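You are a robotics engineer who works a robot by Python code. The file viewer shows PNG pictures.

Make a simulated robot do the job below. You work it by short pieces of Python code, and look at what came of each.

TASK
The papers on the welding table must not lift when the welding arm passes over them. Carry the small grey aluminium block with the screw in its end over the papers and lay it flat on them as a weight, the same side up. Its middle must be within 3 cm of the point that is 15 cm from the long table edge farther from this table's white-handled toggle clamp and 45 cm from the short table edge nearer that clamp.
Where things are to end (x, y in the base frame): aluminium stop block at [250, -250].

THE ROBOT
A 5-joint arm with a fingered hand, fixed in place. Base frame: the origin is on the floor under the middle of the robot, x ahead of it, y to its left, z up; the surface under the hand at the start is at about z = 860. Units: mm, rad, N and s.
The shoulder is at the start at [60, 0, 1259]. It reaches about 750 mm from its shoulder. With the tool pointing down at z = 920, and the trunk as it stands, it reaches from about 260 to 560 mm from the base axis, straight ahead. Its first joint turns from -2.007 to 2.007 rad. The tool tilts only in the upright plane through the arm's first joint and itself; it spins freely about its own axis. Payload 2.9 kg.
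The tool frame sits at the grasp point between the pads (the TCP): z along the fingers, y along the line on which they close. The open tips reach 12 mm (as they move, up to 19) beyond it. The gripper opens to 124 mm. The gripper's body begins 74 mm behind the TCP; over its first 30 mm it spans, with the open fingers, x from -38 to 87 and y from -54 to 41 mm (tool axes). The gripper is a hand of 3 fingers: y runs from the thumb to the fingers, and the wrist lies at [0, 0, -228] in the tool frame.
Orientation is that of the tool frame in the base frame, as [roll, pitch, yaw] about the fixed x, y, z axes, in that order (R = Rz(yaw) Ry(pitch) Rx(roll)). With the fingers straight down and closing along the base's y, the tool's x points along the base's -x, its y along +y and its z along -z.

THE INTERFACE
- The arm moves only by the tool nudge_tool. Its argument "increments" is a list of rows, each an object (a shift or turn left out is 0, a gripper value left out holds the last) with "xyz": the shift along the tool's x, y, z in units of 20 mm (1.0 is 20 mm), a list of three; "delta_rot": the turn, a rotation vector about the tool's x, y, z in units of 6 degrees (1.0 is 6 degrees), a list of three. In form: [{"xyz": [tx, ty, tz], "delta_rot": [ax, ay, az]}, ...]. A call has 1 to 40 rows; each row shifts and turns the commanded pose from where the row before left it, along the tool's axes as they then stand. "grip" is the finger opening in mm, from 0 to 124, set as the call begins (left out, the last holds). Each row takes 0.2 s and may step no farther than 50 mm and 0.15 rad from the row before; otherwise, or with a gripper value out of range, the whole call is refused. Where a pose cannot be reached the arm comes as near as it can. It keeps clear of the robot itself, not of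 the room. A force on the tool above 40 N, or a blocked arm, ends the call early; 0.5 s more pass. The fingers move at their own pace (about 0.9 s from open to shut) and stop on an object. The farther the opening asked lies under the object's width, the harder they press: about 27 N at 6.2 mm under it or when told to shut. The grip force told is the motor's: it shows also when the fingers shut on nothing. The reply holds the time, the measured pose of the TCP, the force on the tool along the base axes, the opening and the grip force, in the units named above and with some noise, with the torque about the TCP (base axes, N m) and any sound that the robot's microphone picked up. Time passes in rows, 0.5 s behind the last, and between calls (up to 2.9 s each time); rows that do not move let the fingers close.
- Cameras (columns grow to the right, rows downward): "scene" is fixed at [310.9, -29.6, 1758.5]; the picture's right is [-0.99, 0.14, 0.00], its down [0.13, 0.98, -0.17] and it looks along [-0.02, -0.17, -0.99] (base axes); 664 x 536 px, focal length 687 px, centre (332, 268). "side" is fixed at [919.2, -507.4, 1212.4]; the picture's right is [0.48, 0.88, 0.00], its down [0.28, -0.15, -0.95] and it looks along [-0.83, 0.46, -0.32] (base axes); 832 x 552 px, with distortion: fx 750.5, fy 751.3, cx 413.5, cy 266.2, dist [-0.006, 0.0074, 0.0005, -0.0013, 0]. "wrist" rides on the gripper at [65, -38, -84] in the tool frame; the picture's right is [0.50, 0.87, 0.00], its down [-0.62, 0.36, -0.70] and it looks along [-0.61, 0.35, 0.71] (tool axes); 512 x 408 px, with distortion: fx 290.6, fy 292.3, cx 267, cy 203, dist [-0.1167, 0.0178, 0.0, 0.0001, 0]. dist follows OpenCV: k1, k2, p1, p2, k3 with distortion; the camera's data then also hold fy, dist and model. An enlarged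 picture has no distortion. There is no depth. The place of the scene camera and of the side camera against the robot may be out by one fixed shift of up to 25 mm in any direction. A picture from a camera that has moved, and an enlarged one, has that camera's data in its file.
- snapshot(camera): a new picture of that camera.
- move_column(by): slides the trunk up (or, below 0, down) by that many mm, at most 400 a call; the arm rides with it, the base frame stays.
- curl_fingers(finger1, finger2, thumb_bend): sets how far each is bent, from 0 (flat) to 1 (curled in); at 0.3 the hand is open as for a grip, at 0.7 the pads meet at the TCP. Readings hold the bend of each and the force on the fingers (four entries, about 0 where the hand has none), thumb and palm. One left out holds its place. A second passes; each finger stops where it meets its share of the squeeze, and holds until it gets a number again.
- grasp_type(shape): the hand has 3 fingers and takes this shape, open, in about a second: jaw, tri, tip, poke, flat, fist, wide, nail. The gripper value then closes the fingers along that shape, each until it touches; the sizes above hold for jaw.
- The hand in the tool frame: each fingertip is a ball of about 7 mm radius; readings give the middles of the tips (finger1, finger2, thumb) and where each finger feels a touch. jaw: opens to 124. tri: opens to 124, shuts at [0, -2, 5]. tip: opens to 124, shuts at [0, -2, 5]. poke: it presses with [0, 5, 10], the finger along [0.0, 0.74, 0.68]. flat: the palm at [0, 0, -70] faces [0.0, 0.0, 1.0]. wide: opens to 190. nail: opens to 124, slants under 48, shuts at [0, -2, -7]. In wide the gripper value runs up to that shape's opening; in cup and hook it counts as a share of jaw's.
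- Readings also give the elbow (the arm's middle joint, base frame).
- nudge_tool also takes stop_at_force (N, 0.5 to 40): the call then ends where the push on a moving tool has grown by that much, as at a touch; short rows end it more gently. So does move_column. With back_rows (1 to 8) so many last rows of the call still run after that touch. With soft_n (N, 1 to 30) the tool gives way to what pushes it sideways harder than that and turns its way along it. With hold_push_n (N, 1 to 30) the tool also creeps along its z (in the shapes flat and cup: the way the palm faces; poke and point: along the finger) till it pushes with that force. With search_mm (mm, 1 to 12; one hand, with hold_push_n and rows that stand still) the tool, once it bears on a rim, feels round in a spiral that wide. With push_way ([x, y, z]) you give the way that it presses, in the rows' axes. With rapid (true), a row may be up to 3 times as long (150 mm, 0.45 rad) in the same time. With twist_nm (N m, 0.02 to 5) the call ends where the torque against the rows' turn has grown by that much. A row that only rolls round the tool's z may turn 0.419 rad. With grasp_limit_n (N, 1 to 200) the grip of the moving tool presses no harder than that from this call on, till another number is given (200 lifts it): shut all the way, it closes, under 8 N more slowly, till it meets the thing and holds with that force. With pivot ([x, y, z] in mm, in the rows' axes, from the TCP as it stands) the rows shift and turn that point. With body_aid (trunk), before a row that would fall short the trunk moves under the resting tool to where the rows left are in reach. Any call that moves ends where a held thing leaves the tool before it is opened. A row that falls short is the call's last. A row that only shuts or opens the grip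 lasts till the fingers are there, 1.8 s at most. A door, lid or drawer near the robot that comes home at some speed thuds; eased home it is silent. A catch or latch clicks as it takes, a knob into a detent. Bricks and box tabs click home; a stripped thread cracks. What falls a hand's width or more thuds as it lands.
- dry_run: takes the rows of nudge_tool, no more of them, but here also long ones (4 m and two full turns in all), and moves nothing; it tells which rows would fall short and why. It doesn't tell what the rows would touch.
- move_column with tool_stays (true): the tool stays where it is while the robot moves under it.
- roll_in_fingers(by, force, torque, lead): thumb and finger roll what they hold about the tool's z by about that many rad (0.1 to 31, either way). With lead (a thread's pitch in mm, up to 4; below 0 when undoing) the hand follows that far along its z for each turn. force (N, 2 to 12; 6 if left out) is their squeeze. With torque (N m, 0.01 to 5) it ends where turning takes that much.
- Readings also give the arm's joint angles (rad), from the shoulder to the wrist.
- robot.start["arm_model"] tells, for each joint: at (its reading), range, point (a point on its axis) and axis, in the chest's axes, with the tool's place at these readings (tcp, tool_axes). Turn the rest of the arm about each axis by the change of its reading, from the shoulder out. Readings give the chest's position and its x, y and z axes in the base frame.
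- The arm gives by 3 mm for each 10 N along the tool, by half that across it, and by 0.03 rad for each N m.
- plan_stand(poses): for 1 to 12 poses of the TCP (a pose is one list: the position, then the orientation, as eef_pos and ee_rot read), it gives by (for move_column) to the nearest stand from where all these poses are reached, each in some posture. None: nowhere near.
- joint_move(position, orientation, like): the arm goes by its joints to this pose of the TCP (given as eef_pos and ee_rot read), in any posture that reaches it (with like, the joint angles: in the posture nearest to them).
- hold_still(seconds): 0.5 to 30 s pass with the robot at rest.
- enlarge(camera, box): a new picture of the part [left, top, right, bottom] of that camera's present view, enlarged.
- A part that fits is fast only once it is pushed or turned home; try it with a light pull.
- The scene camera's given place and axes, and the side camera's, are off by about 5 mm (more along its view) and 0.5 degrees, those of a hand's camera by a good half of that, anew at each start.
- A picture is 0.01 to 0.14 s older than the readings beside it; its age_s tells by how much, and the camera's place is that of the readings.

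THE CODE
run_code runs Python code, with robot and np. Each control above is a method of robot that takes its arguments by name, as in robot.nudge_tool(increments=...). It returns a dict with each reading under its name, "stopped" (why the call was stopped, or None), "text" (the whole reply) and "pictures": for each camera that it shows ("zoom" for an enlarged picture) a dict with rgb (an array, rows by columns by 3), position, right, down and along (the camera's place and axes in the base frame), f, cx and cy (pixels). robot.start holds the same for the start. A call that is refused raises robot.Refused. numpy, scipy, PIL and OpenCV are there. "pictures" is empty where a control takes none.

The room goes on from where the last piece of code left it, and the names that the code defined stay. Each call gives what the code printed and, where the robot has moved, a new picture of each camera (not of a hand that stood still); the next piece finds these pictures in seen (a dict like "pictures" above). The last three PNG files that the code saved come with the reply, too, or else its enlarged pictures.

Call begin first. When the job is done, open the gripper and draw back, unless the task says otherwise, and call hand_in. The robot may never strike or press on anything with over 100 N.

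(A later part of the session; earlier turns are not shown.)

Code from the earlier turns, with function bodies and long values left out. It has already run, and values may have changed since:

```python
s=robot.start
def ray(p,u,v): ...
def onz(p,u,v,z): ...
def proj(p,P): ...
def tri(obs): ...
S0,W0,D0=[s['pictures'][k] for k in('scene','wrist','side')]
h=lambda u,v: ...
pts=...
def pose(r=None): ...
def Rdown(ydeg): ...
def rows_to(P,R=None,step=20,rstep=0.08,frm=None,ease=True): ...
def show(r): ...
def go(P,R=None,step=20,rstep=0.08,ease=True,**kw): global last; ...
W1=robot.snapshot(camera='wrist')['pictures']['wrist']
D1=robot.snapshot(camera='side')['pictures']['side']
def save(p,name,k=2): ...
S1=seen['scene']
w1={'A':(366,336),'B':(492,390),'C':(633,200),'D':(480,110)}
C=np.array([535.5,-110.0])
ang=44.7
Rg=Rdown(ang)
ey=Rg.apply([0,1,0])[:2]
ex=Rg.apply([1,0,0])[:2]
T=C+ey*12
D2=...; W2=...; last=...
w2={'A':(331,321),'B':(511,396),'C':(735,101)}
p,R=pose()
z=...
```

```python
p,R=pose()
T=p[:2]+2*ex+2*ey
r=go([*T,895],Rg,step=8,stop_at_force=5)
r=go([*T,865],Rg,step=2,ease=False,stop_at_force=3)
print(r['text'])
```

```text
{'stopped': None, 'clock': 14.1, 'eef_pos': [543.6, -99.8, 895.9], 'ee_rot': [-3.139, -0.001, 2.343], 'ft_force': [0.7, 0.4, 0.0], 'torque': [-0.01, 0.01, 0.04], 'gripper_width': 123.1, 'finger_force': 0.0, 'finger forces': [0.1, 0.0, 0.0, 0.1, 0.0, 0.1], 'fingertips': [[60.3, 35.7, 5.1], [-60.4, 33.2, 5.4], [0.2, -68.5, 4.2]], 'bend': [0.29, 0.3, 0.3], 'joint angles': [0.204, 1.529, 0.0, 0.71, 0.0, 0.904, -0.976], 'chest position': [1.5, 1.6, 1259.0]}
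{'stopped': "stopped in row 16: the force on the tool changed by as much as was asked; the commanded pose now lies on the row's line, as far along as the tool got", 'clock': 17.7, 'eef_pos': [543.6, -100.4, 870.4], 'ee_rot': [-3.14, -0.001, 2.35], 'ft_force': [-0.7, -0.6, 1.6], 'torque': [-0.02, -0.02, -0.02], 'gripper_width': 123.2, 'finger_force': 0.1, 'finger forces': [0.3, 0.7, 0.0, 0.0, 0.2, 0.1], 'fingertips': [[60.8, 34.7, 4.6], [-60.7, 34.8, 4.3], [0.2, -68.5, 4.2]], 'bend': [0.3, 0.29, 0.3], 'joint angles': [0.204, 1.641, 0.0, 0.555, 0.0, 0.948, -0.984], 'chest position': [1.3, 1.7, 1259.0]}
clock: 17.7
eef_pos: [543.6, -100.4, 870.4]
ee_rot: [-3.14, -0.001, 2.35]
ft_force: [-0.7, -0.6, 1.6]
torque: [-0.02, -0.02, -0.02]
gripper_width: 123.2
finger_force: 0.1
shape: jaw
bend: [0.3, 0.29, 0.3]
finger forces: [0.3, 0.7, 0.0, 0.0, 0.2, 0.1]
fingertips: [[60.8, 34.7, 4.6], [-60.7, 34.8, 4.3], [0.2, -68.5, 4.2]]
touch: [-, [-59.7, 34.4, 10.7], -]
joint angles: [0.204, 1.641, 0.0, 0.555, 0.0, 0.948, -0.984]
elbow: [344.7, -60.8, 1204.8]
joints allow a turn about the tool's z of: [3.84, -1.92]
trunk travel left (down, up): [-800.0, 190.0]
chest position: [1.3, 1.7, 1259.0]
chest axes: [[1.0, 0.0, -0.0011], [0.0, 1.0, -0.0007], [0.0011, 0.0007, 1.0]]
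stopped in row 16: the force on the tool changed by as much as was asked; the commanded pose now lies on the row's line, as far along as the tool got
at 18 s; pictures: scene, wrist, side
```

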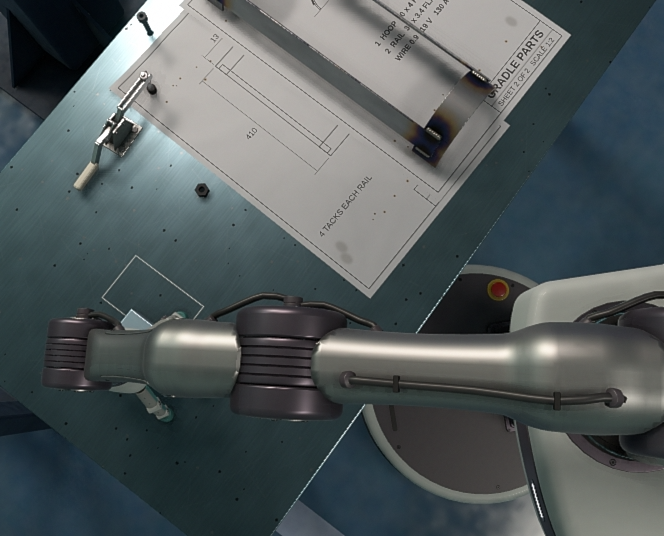

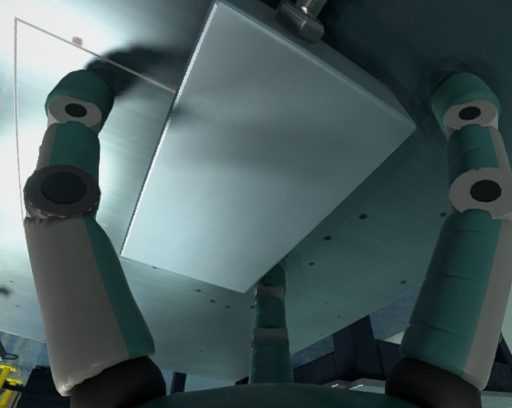

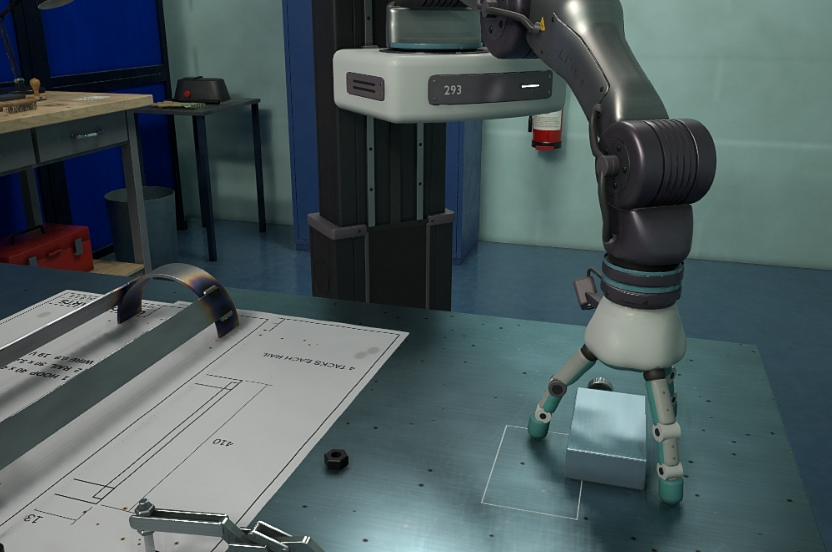

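```python
last=robot.nudge_tool(increments=[{'xyz':[0,0,-0.125]}]*2); show(last)
last=robot.nudge_tool(increments=[{}]*3,grip=100); show(last)
W3=robot.snapshot(camera='wrist')['pictures']['wrist']; save(W3,'w3.png')
D3=robot.enlarge(camera='side',box=[500,340,720,520])['pictures']['zoom']; save(D3,'d3.png',1)
```

```text
{'stopped': None, 'clock': 18.4, 'eef_pos': [544.4, -98.6, 874.9], 'ee_rot': [-3.14, -0.001, 2.35], 'ft_force': [0.4, -0.1, -0.6], 'torque': [-0.01, 0.0, 0.02], 'gripper_width': 123.0, 'finger_force': 0.1, 'finger forces': [0.0, 0.1, 0.0, 0.1, 0.1, 0.0], 'fingertips': [[58.9, 34.4, 4.8], [-59.5, 34.3, 5.4], [0.2, -68.5, 4.2]], 'bend': [0.3, 0.3, 0.31], 'joint angles': [0.204, 1.618, 0.0, 0.588, 0.0, 0.935, -0.984], 'chest position': [1.5, 1.5, 1259.0]}
{'stopped': None, 'clock': 19.8, 'eef_pos': [544.3, -98.8, 875.3], 'ee_rot': [-3.14, -0.001, 2.35], 'ft_force': [-0.8, 0.3, 0.5], 'torque': [0.02, -0.01, -0.04], 'gripper_width': 95.6, 'finger_force': 0.1, 'finger forces': [0.1, 0.1, 0.0, 0.0, 0.1, 0.0], 'fingertips': [[49.4, 28.1, 5.4], [-48.4, 27.9, 5.5], [0.5, -56.5, 5.8]], 'bend': [0.38, 0.38, 0.4], 'joint angles': [0.204, 1.618, 0.0, 0.588, 0.0, 0.937, -0.984], 'chest position': [1.5, 1.6, 1259.0]}
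at 20 s; pictures: scene, wrist, side, w3.png, d3.png
```

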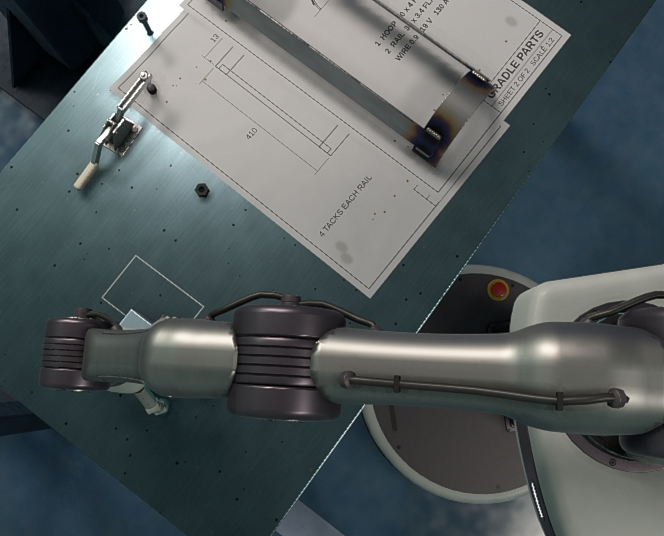

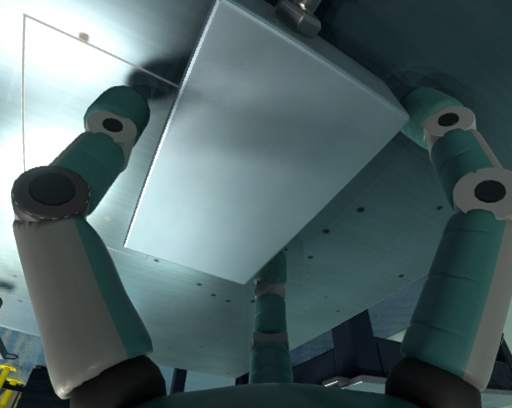

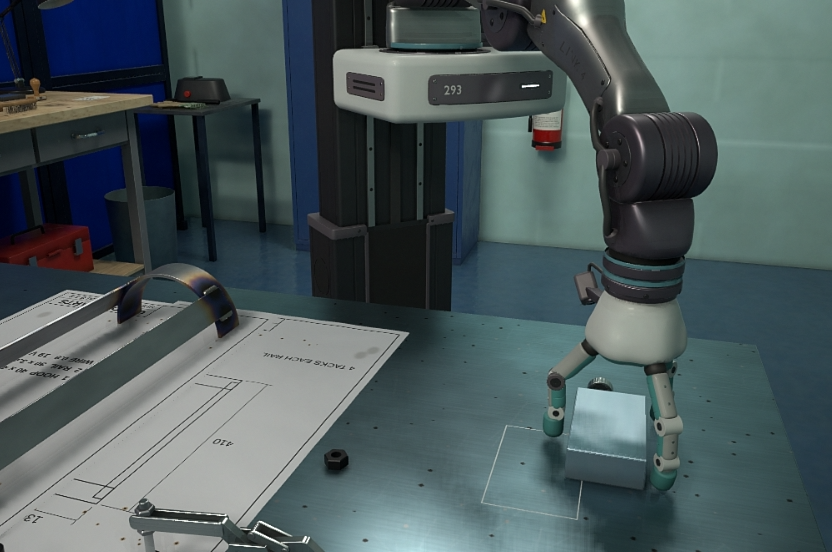

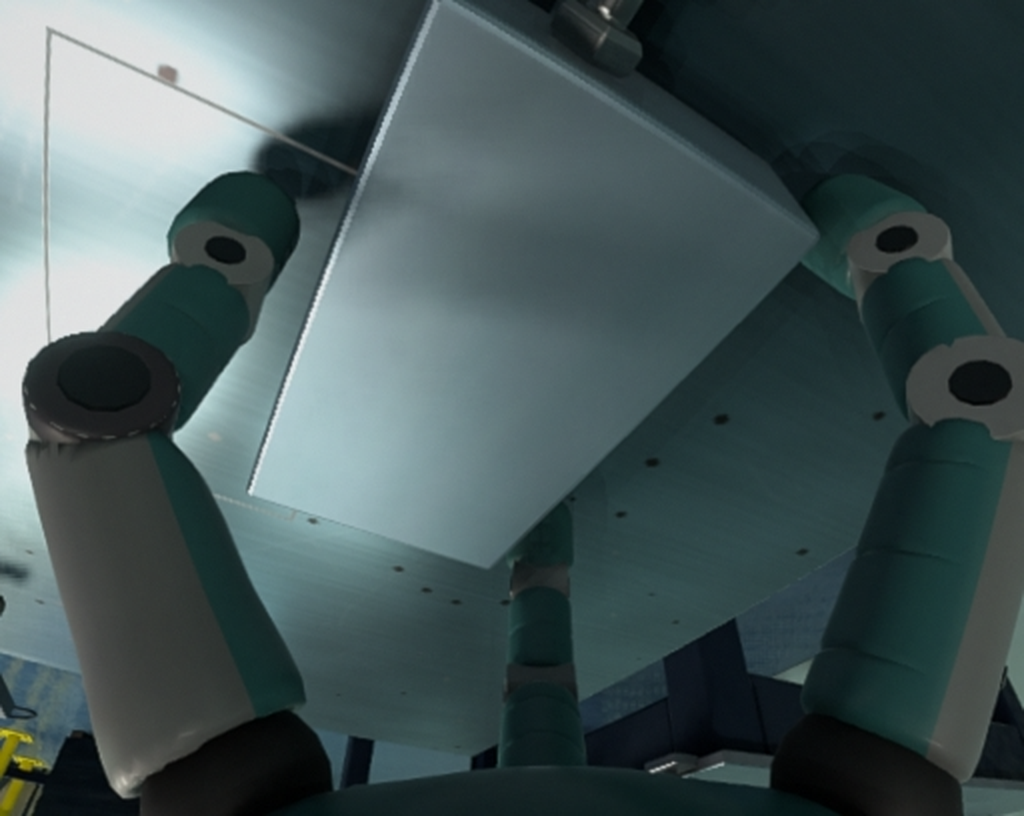

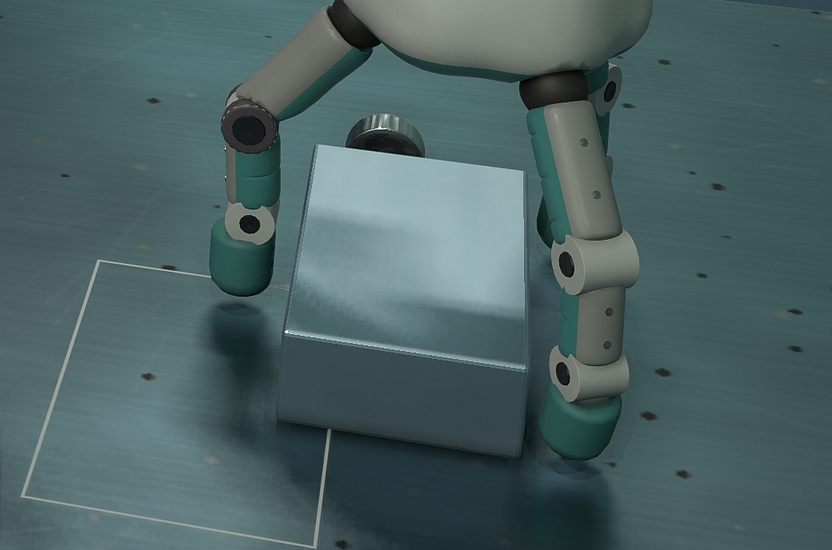

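```python
p,R=pose()
print([R.inv().apply(onz(W3,*h(*q),884.5)-p) for q in [(248,492),(489,569),(820,236),(440,-3)]])
last=robot.nudge_tool(increments=[{}]*3,grip=88); show(last)
last=robot.nudge_tool(increments=[{}]*5,grip=70); print(last['text'])
W4=robot.snapshot(camera='wrist')['pictures']['wrist']; save(W4,'w4.png')
D4=robot.enlarge(camera='side',box=[500,340,720,520])['pictures']['zoom']; save(D4,'d4.png',1)
```

```text
[array([-52.8, -42.7,  -9.2]), array([-53.7,  16.9,  -9.3]), array([51.3, 16.8, -9.2]), array([ 50.4, -42.4,  -9.1])]
{'stopped': None, 'clock': 21.6, 'eef_pos': [544.3, -98.8, 875.3], 'ee_rot': [-3.14, -0.001, 2.35], 'ft_force': [-0.1, -1.0, 0.3], 'torque': [0.02, 0.02, 0.0], 'gripper_width': 89.7, 'finger_force': 0.1, 'finger forces': [0.1, 0.1, 0.0, 0.0, 0.1, 0.0], 'fingertips': [[45.1, 26.4, 4.5], [-44.4, 26.3, 5.0], [-0.1, -50.8, 5.1]], 'bend': [0.41, 0.41, 0.41], 'joint angles': [0.204, 1.618, 0.0, 0.588, 0.0, 0.937, -0.984], 'chest position': [1.5, 1.6, 1259.0]}
clock: 23.5
eef_pos: [542.7, -100.2, 875.4]
ee_rot: [-3.14, -0.001, 2.35]
ft_force: [-0.4, -0.4, 1.0]
mean force: [0.12, 0.29, 0.37]
torque: [0.0, -0.03, 0.0]
gripper_width: 73.2
finger_force: 5.4
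shape: jaw
bend: [0.48, 0.49, 0.45]
finger forces: [1.1, 2.3, 0.0, 0.1, 4.2, 0.0]
fingertips: [[34.9, 19.6, 5.0], [-35.6, 20.0, 5.2], [-0.4, -50.6, 4.0]]
touch: [[34.7, 14.1, 5.2], [-33.5, 15.3, 7.1], [0.2, -45.3, 4.3]]
joint angles: [0.206, 1.614, 0.0, 0.597, 0.0, 0.932, -0.986]
elbow: [344.3, -58.8, 1214.6]
joints allow a turn about the tool's z of: [3.84, -1.92]
trunk travel left (down, up): [-800.0, 190.0]
chest position: [1.3, 1.2, 1259.0]
chest axes: [[1.0, -0.0002, -0.0011], [0.0002, 1.0, -0.0003], [0.0011, 0.0003, 1.0]]
at 23 s; pictures: scene, wrist, side, w4.png, d4.png
```

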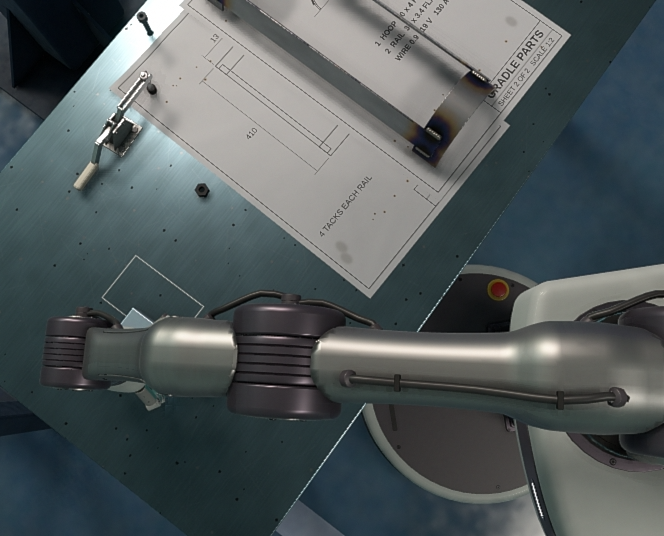

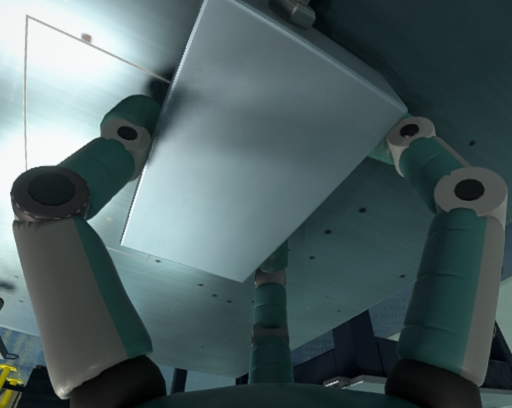

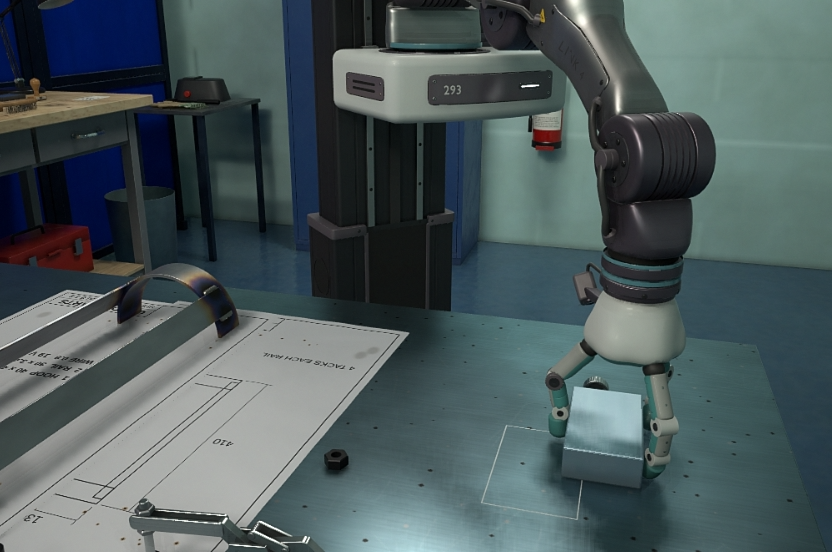

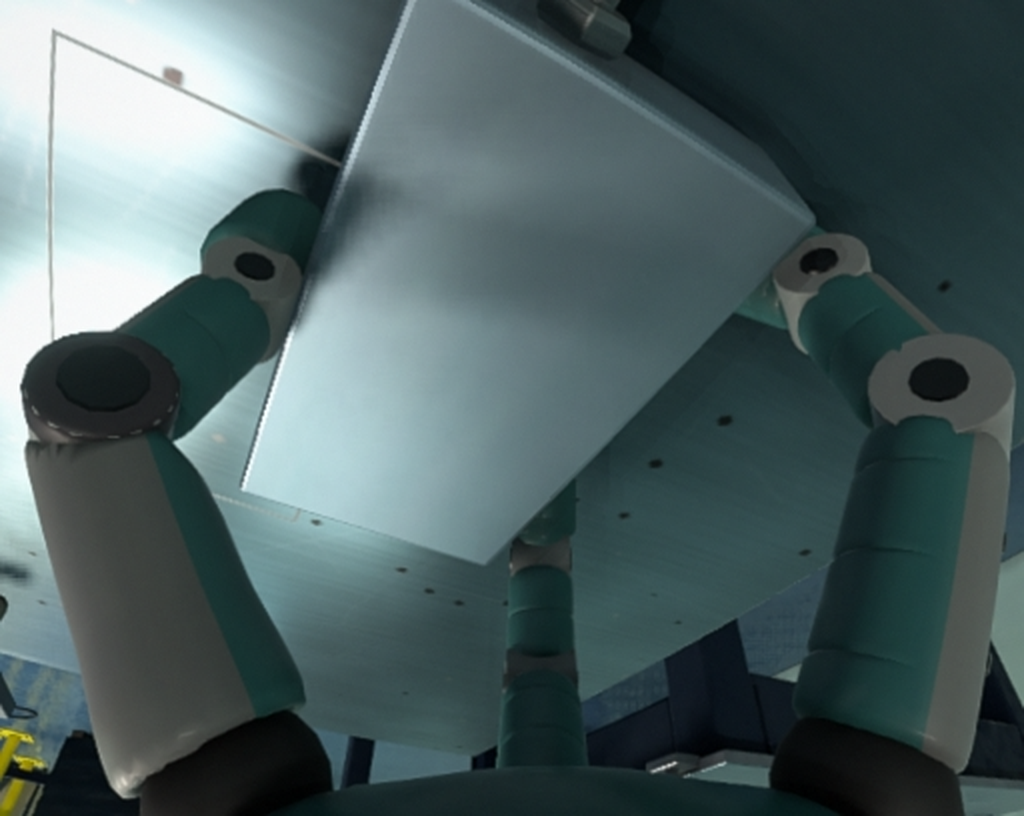

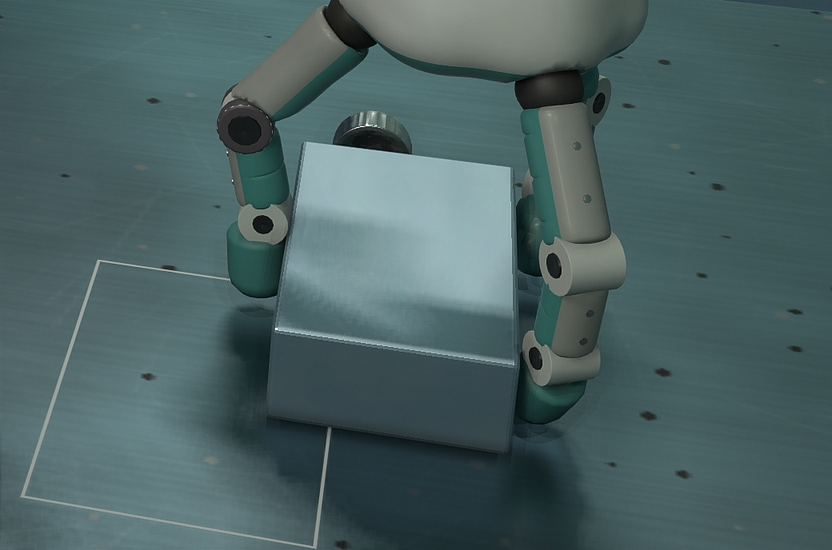

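```python
last=robot.nudge_tool(increments=[{}]*6,grip=55); print(last['text'])
W5=robot.snapshot(camera='wrist')['pictures']['wrist']; save(W5,'w5.png')
D5=robot.enlarge(camera='side',box=[500,340,720,520])['pictures']['zoom']; save(D5,'d5.png',1)
```

```text
clock: 25.4
eef_pos: [543.4, -99.3, 875.4]
ee_rot: [-3.14, 0.001, 2.35]
ft_force: [0.4, 2.6, 1.6]
mean force: [0.11, 1.09, 0.58]
torque: [0.13, -0.08, -0.01]
gripper_width: 65.1
finger_force: 27.2
shape: jaw
bend: [0.56, 0.56, 0.44]
finger forces: [18.9, 19.4, 0.0, 0.1, 35.6, 0.0]
fingertips: [[26.6, 15.1, 3.8], [-25.2, 14.8, 4.1], [-0.4, -51.7, 4.1]]
touch: [[26.2, 11.6, 9.1], [-26.0, 10.1, 5.1], [0.6, -49.5, 2.2]]
joint angles: [0.204, 1.614, 0.0, 0.599, 0.0, 0.929, -0.984]
elbow: [345.9, -58.7, 1212.5]
joints allow a turn about the tool's z of: [3.84, -1.92]
trunk travel left (down, up): [-800.0, 190.0]
chest position: [1.5, 2.0, 1259.0]
chest axes: [[1.0, 0.0, -0.0012], [0.0, 1.0, -0.0009], [0.0012, 0.0009, 1.0]]
at 25 s; pictures: scene, wrist, side, w5.png, d5.png
```

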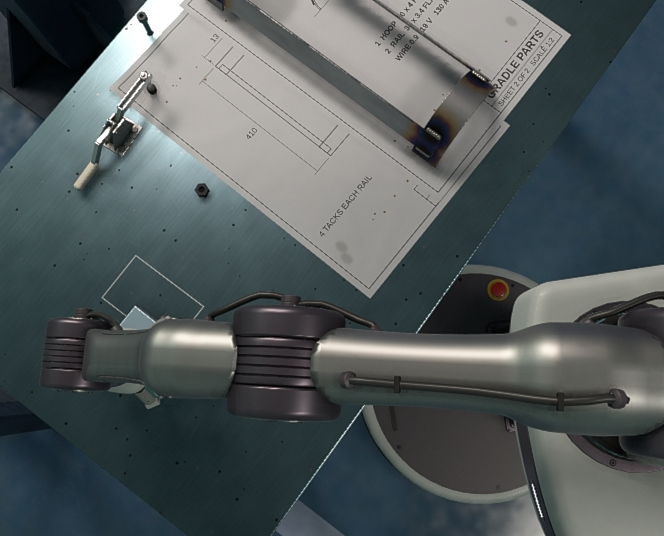

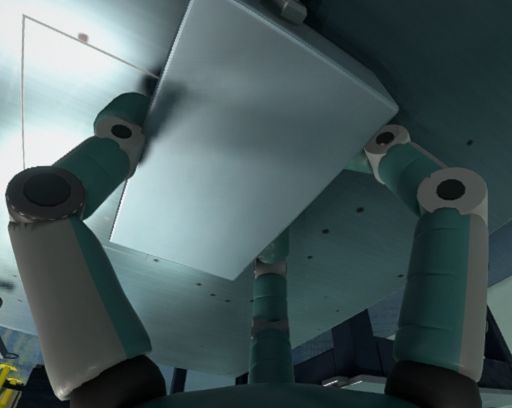

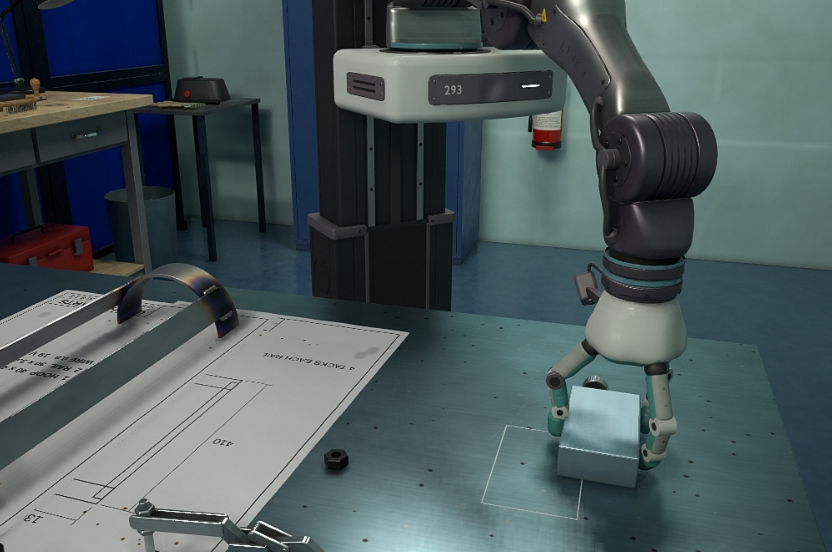

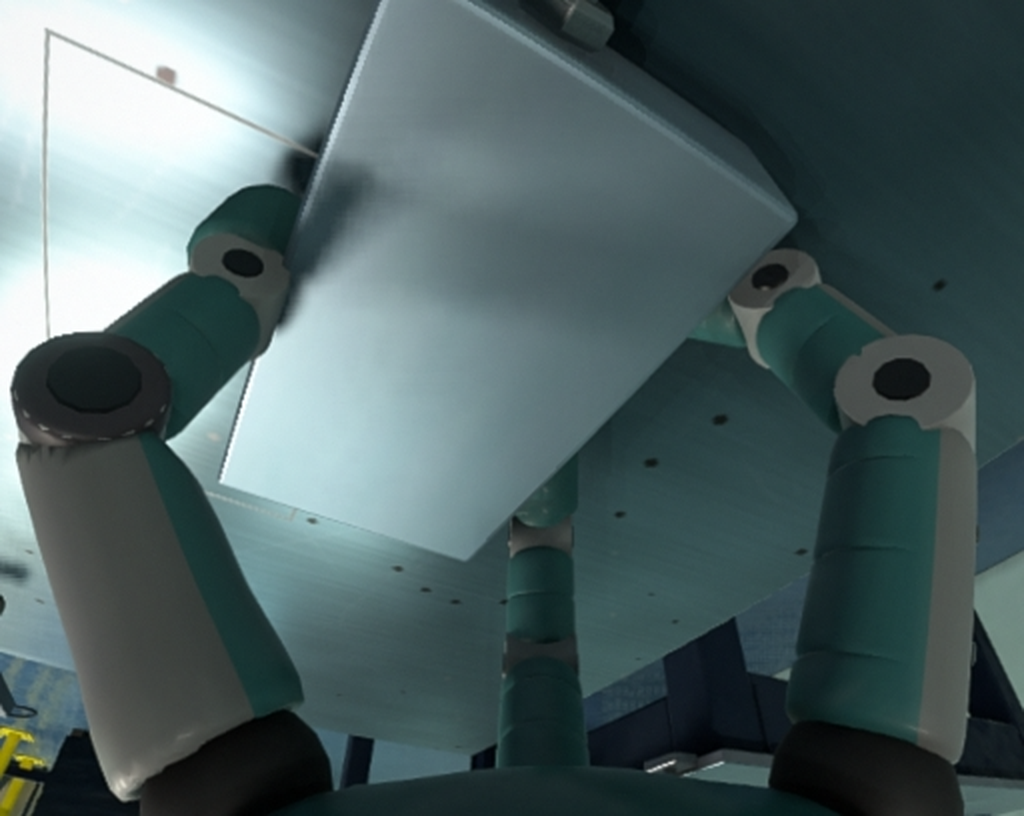

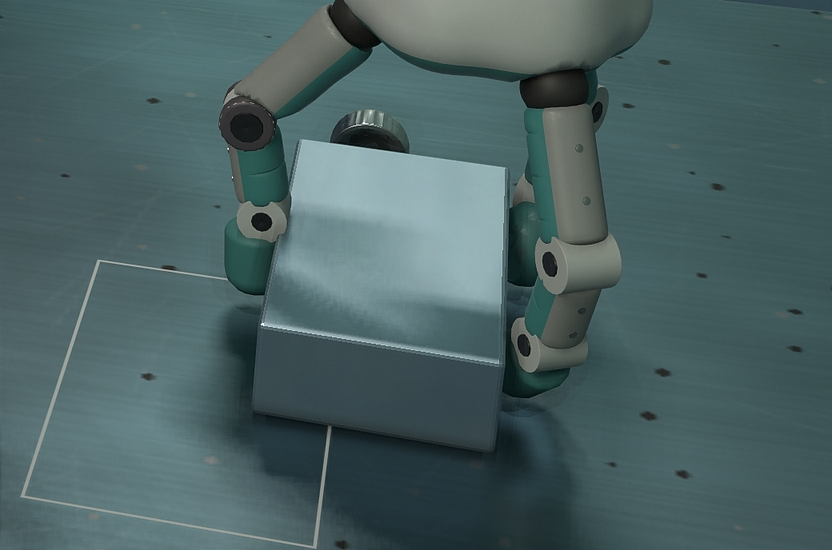

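```python
last=robot.nudge_tool(increments=[{'xyz':[0,0,-0.15]}]*5); show(last)
last=robot.hold_still(seconds=1.5); print(last['text'])
W6=robot.snapshot(camera='wrist')['pictures']['wrist']; save(W6,'w6.png')
D6=robot.enlarge(camera='side',box=[500,340,720,520])['pictures']['zoom']; save(D6,'d6.png',1)
```

```text
{'stopped': None, 'clock': 26.9, 'eef_pos': [544.8, -99.0, 889.9], 'ee_rot': [-3.14, 0.001, 2.35], 'ft_force': [0.0, -0.2, -4.6], 'torque': [0.06, -0.07, 0.0], 'gripper_width': 65.1, 'finger_force': 27.2, 'finger forces': [17.8, 18.5, 0.1, 0.1, 35.2, 0.1], 'fingertips': [[26.6, 15.1, 3.8], [-25.2, 14.8, 4.1], [-0.4, -51.7, 4.1]], 'bend': [0.56, 0.56, 0.44], 'joint angles': [0.206, 1.548, 0.0, 0.688, 0.0, 0.906, -0.986], 'chest position': [3.2, -0.3, 1258.9]}
clock: 28.4
eef_pos: [544.3, -98.8, 890.3]
ee_rot: [-3.14, 0.001, 2.35]
ft_force: [0.2, -1.3, -3.9]
mean force: [-0.03, 0.07, -4.52]
torque: [0.05, -0.07, -0.03]
gripper_width: 65.1
finger_force: 27.4
shape: jaw
bend: [0.55, 0.56, 0.44]
finger forces: [18.0, 18.1, 0.1, 0.0, 35.0, 0.1]
fingertips: [[26.6, 15.1, 3.8], [-25.2, 14.8, 4.1], [-0.4, -51.7, 4.1]]
touch: [[25.4, 11.3, 8.7], [-26.7, 11.0, 5.7], [0.3, -48.9, 2.2]]
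joint angles: [0.204, 1.543, 0.0, 0.698, 0.0, 0.901, -0.986]
elbow: [347.7, -62.2, 1232.7]
trunk travel left (down, up): [-800.0, 190.0]
chest position: [3.2, -0.3, 1258.9]
chest axes: [[1.0, 0.0, -0.0018], [0.0, 1.0, -0.0005], [0.0018, 0.0005, 1.0]]
at 28 s; pictures: scene, wrist, side, w6.png, d6.png
```

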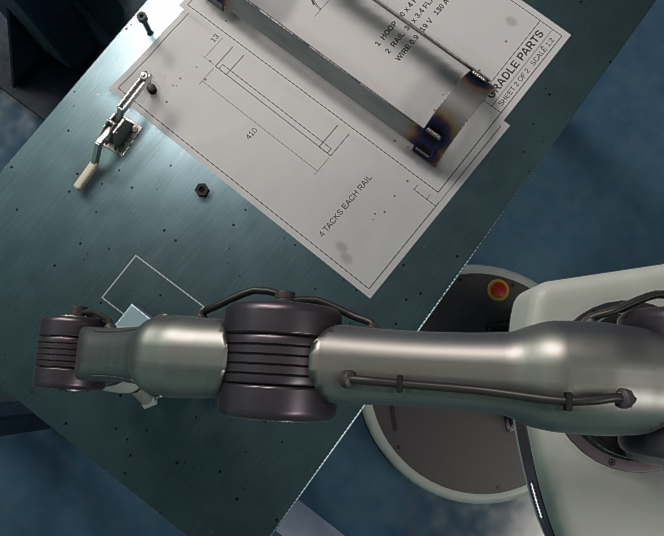

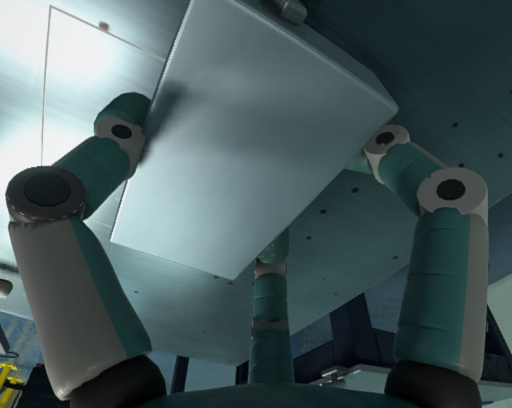

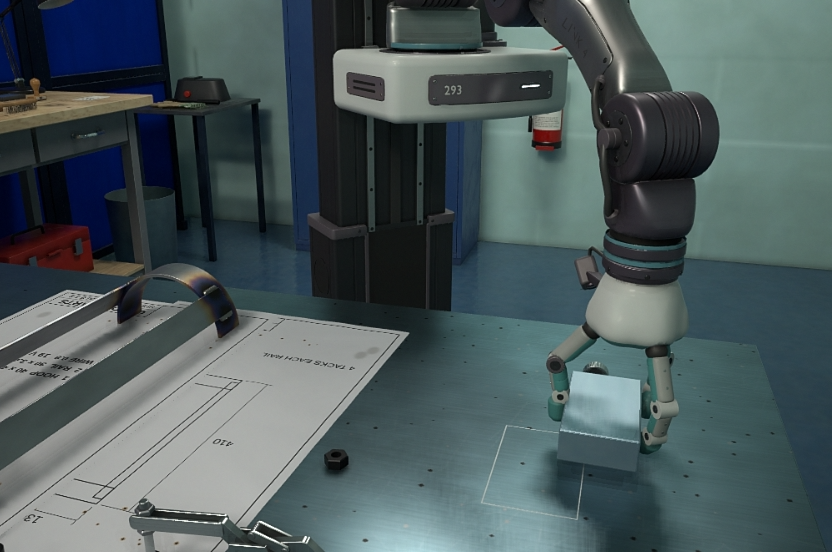

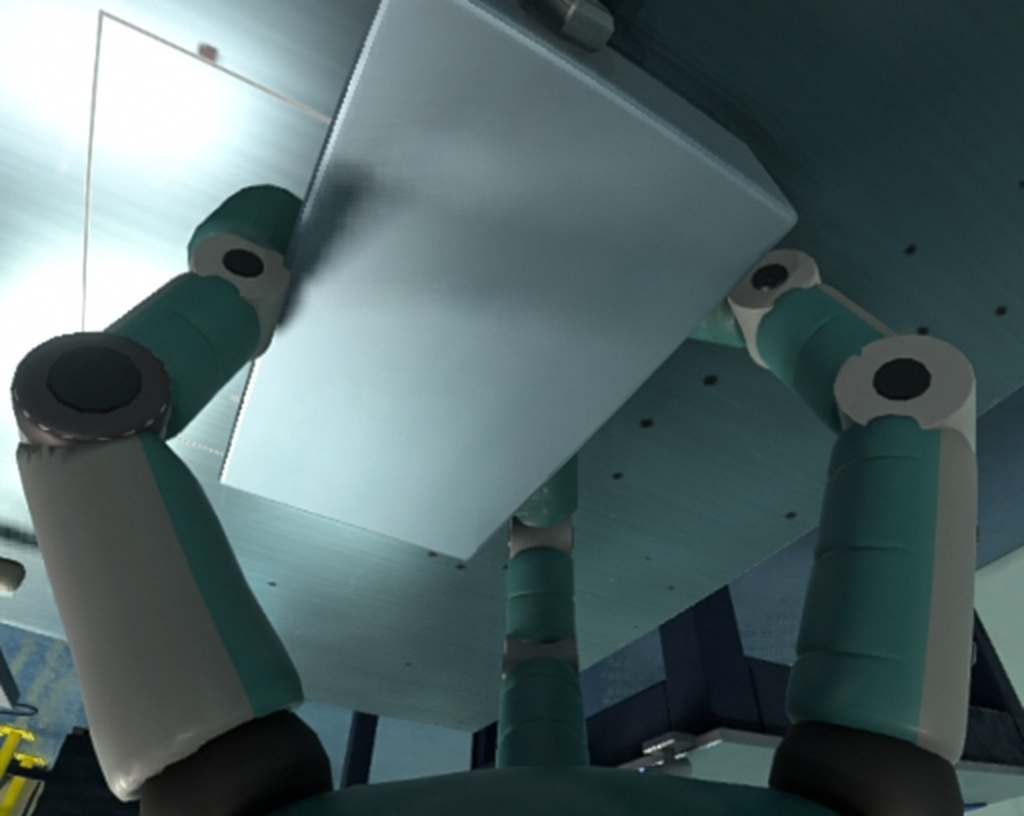

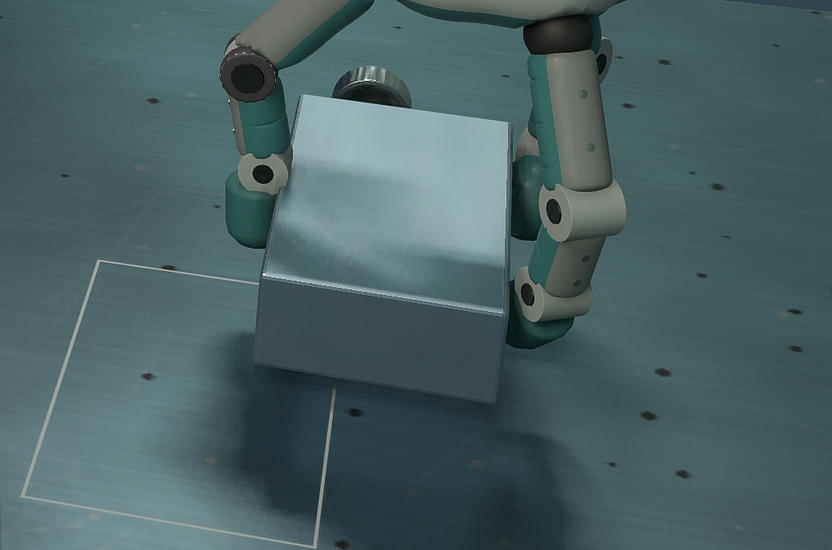

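```python
sh=np.array([7.6,-3.3,-16])
def shifted(p): q=dict(p); q['position']=np.array(p['position'])+sh; return q
Sc=shifted(S1); Dc=shifted(D1)
print('hoop foot',onz(Sc,435,166,860),onz(Dc,219,338,860),'rail',onz(Sc,412,142,880),onz(Sc,300,60,880))
print('paper corner',onz(Sc,370,297,860),onz(Dc,409,332,860))
a=onz(Sc,274,536,860);b=onz(Sc,466,266,860);c=onz(Sc,0,388,860);d=onz(Sc,195,535,860)
print('edges',a,b,c,d)
u=(b-a)[:2]/np.linalg.norm((b-a)[:2]); v=(c-d)[:2]/np.linalg.norm((c-d)[:2])
t=np.linalg.solve(np.c_[u,-v],(d-a)[:2]); corner=a[:2]+t[0]*u; print('corner',corner,'goal',corner+450*u+150*v)
p,R=pose()
cs=[R.inv().apply(onz(W6,*h(*q),p[2]+9.5)-p) for q in [(220,483),(468,560),(798,217)]]
print(cs); off=(cs[0]+cs[2])/2; print('off',off)
r=go([p[0],p[1],945],Rg,step=10)
G=np.array([250,-250.]); T=G-off[0]*ex-off[1]*ey-2*ex
print(T)
rows=rows_to([*T,945],Rg,step=12); print(len(rows),robot.dry_run(increments=rows)['text'])
```

```text
hoop foot [ 142.2 -303.1  860. ] [ 162.  -334.2  860. ] rail [ 170.9 -333.6  880. ] [ 302.  -468.3  880. ]
paper corner [ 254.1 -140.3  860. ] [ 247.9 -143.8  860. ]
edges [413.1 134.6 860. ] [ 124.2 -163.5  860. ] [734.7 -89.4 860. ] [508.5 120.3 860. ]
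corner [450.9 173.6] goal [ 247.7 -251.5]
[array([-53.7, -49.9,  -9.4]), array([-53.3,   9.4,  -9.5]), array([50.8, 10.4, -9.6])]
off [ -1.4 -19.7  -9.5]
{'stopped': None, 'clock': 30.5, 'eef_pos': [544.2, -99.8, 944.6], 'ee_rot': [-3.14, 0.001, 2.35], 'ft_force': [0.5, 0.6, -4.1], 'torque': [0.05, -0.1, 0.01], 'gripper_width': 65.1, 'finger_force': 26.9, 'finger forces': [17.4, 17.6, 0.1, 0.0, 34.1, 0.0], 'fingertips': [[26.6, 15.1, 3.8], [-25.2, 14.8, 4.1], [-0.4, -51.7, 4.1]], 'bend': [0.56, 0.56, 0.44], 'joint angles': [0.206, 1.361, 0.0, 0.876, 0.0, 0.904, -0.986], 'chest position': [3.2, -0.3, 1258.9]}
[ 264.4 -236.5]
28 every row is in reach
fingertips at the last pose, as now bent (base frame): [[258.0, -208.0, 940.0], [294.0, -244.0, 940.0], [228.0, -274.0, 939.0]]
at 30 s; pictures: scene, wrist, side
```

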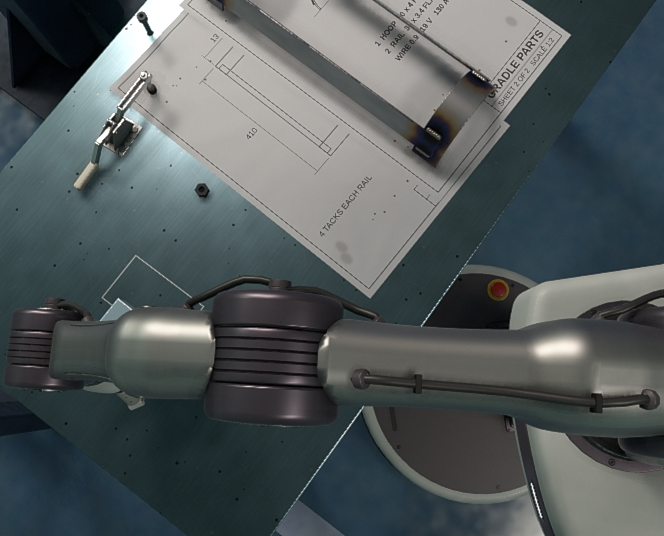

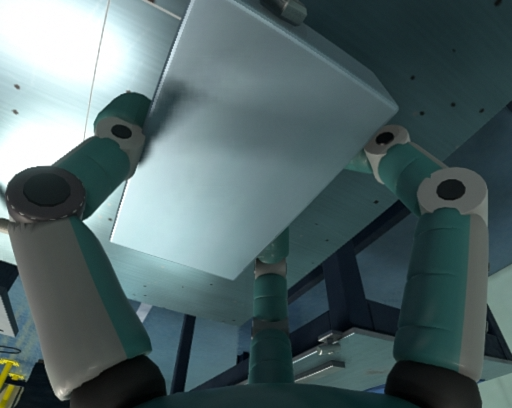

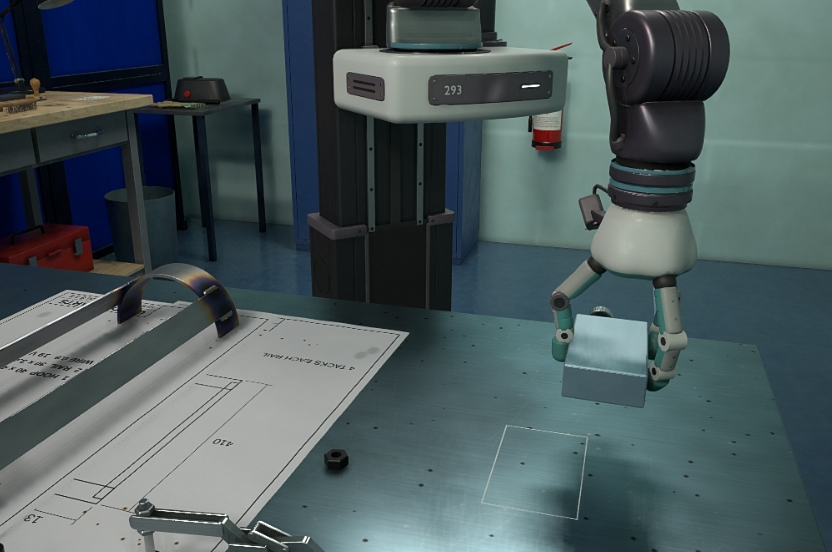

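```python
last=robot.nudge_tool(increments=rows); show(last)
last=robot.hold_still(seconds=1); show(last)
```

```text
{'stopped': None, 'clock': 37.3, 'eef_pos': [265.3, -236.7, 942.4], 'ee_rot': [-3.142, -0.001, 2.35], 'ft_force': [0.0, -0.2, -5.7], 'torque': [0.07, -0.08, -0.01], 'gripper_width': 65.3, 'finger_force': 27.2, 'finger forces': [17.4, 17.3, 0.0, 0.0, 33.8, 0.0], 'fingertips': [[26.6, 15.1, 3.8], [-26.0, 14.8, 2.7], [-0.4, -51.7, 4.1]], 'bend': [0.56, 0.56, 0.44], 'joint angles': [0.857, 0.983, 0.0, 2.082, 0.0, 0.079, -1.637], 'chest position': [0.4, 0.1, 1259.3]}
{'stopped': None, 'clock': 38.3, 'eef_pos': [265.3, -236.8, 942.4], 'ee_rot': [-3.142, -0.001, 2.35], 'ft_force': [-0.7, 0.3, -4.5], 'torque': [0.07, -0.08, -0.01], 'gripper_width': 65.2, 'finger_force': 26.8, 'finger forces': [16.8, 16.8, 0.0, 0.0, 32.7, 0.0], 'fingertips': [[26.6, 15.1, 3.8], [-26.0, 14.8, 2.7], [-0.4, -51.7, 4.1]], 'bend': [0.56, 0.56, 0.45], 'joint angles': [0.857, 0.983, 0.0, 2.082, 0.0, 0.079, -1.637], 'chest position': [0.3, 0.0, 1259.3]}
at 38 s; pictures: scene, wrist, side
```

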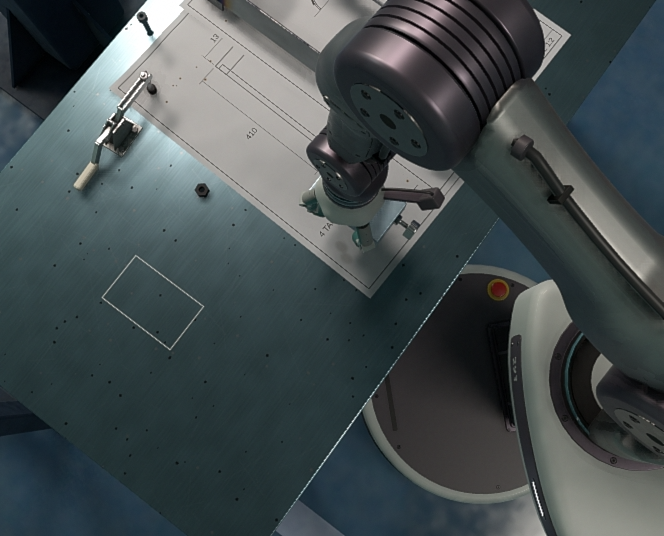

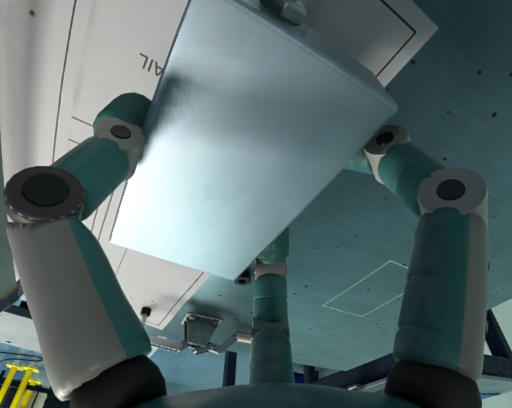

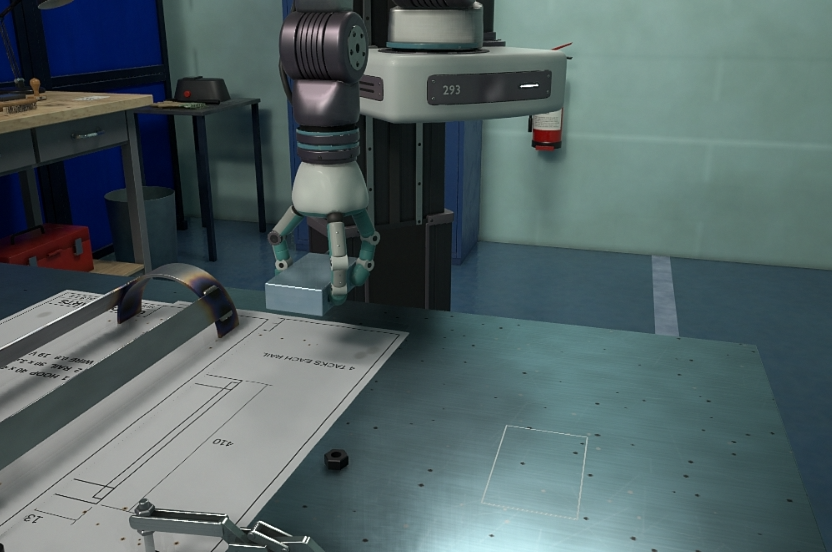

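```python
last=robot.nudge_tool(increments=[{'xyz':[0,0,z/20]} for z in (4,8,10,10,10,8,4)]); show(last)
last=robot.nudge_tool(increments=[{'xyz':[0,0,1/20]}]*18,stop_at_force=5); show(last)
last=robot.hold_still(seconds=1); print(last['text'])
D7=robot.enlarge(camera='side',box=[200,260,420,420])['pictures']['zoom']; save(D7,'d7.png',1)
```

```text
{'stopped': None, 'clock': 40.2, 'eef_pos': [264.3, -237.5, 890.2], 'ee_rot': [-3.142, -0.001, 2.35], 'ft_force': [1.2, -0.2, -4.3], 'torque': [0.06, -0.08, -0.01], 'gripper_width': 65.2, 'finger_force': 26.9, 'finger forces': [16.9, 16.6, 0.1, 0.0, 32.8, 0.0], 'fingertips': [[26.6, 15.1, 3.8], [-26.0, 14.8, 2.7], [-0.4, -51.7, 4.1]], 'bend': [0.56, 0.56, 0.45], 'joint angles': [0.859, 1.164, 0.0, 1.99, 0.0, -0.01, -1.639], 'chest position': [0.4, -0.1, 1259.3]}
{'stopped': "stopped in row 17: the force on the tool changed by as much as was asked; the commanded pose now lies on the row's line, as far along as the tool got", 'clock': 44.1, 'eef_pos': [266.8, -236.0, 877.8], 'ee_rot': [-3.142, -0.001, 2.35], 'ft_force': [-0.4, -0.1, -4.5], 'torque': [0.04, -0.1, 0.01], 'gripper_width': 65.5, 'finger_force': 26.8, 'finger forces': [17.4, 15.9, 0.0, 0.0, 32.6, 0.0], 'fingertips': [[26.6, 15.1, 3.8], [-26.0, 14.8, 2.7], [-0.4, -51.7, 4.1]], 'bend': [0.56, 0.56, 0.45], 'joint angles': [0.855, 1.21, 0.0, 1.958, 0.0, -0.024, -1.635], 'chest position': [0.4, 0.0, 1259.2]}
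clock: 45.1
eef_pos: [265.5, -235.8, 877.2]
ee_rot: [-3.142, -0.003, 2.35]
ft_force: [-0.8, -1.1, -2.5]
mean force: [-0.08, -0.14, -3.61]
torque: [0.16, -0.04, 0.01]
gripper_width: 65.5
finger_force: 27.2
shape: jaw
bend: [0.56, 0.56, 0.45]
finger forces: [17.6, 15.8, 0.0, 0.0, 32.6, 0.1]
fingertips: [[26.6, 15.1, 3.8], [-26.0, 14.8, 2.7], [-0.4, -51.7, 4.1]]
touch: [[25.1, 10.1, 9.0], [-26.4, 10.9, 4.8], [-0.1, -49.4, 1.8]]
joint angles: [0.855, 1.211, 0.0, 1.96, 0.0, -0.026, -1.635]
elbow: [247.8, -216.2, 1333.0]
trunk travel left (down, up): [-800.0, 190.0]
chest position: [0.3, 0.0, 1259.3]
chest axes: [[1.0, 0.0, -0.0005], [0.0, 1.0, 0.0005], [0.0005, -0.0005, 1.0]]
at 45 s; pictures: scene, wrist, side, d7.png
```

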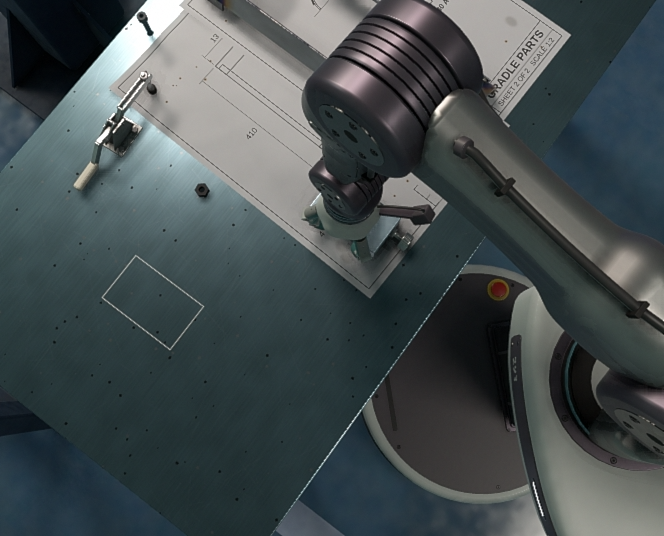

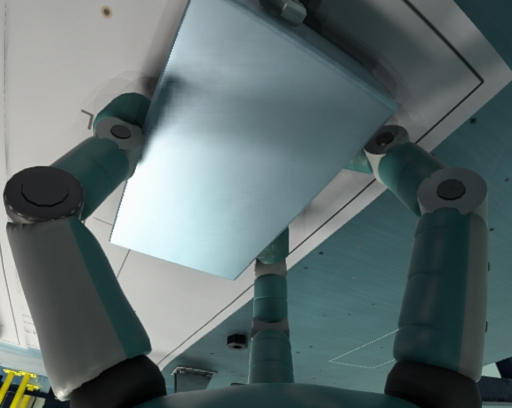

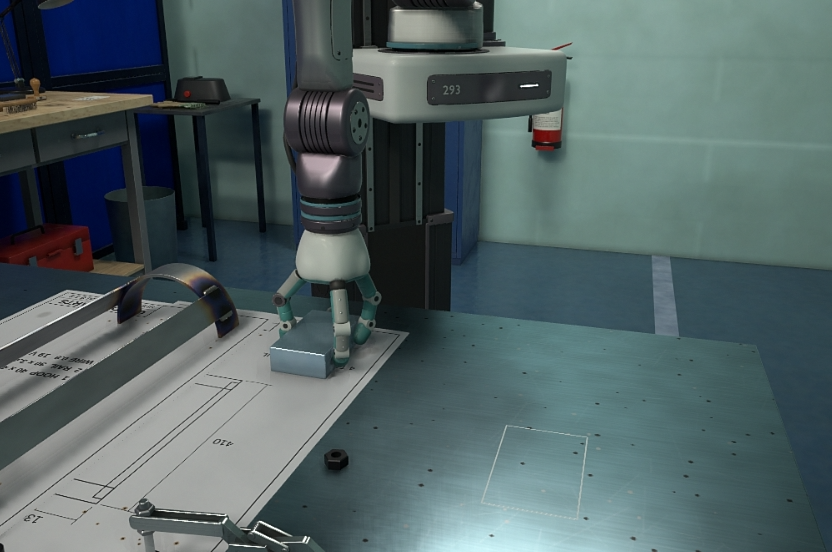

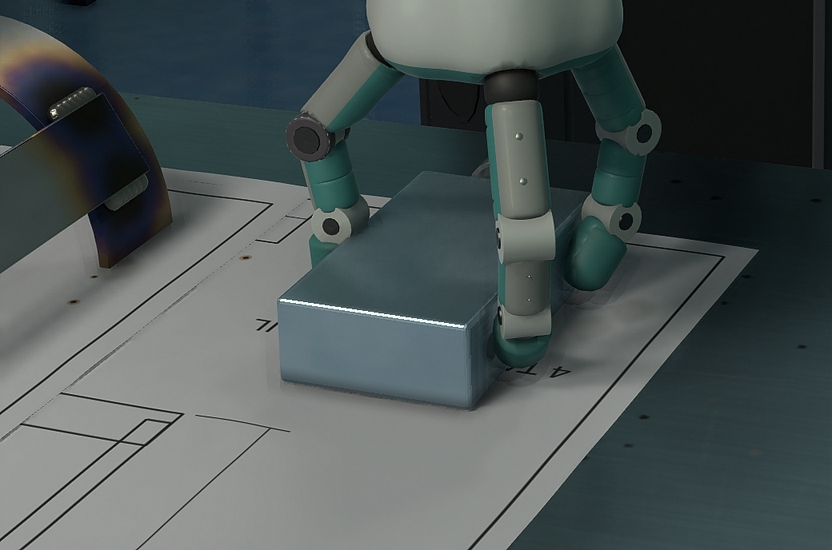

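```python
for i in range(4):
    last=robot.nudge_tool(increments=[{'xyz':[0,0,0.7/20]},{},{},{}])
    print(last['eef_pos'],last.get('mean force'),last['ft_force'],last['torque'])
    f=last.get('mean force') or last['ft_force']
    if f[2]>-0.3: break
show(last)
```

```text
[265.5, -235.8, 877.2] [0.09, -0.21, -2.86] [0.4, -1.1, -2.6] [0.11, -0.05, 0.0]
[265.6, -236.0, 877.1] [-0.35, -0.36, 0.5] [-0.3, 0.3, 0.6] [0.19, -0.07, 0.01]
{'stopped': None, 'clock': 47.7, 'eef_pos': [265.6, -236.0, 877.1], 'ee_rot': [-3.142, -0.003, 2.35], 'ft_force': [-0.3, 0.3, 0.6], 'torque': [0.19, -0.07, 0.01], 'gripper_width': 65.5, 'finger_force': 27.2, 'finger forces': [17.6, 15.9, 0.1, 0.1, 32.8, 0.1], 'fingertips': [[26.6, 15.1, 3.8], [-26.0, 14.8, 2.7], [-0.4, -51.7, 4.1]], 'bend': [0.56, 0.56, 0.45], 'joint angles': [0.855, 1.211, 0.0, 1.955, 0.0, -0.023, -1.635], 'chest position': [-0.0, 0.3, 1259.3]}
at 48 s; pictures: scene, wrist, side
```

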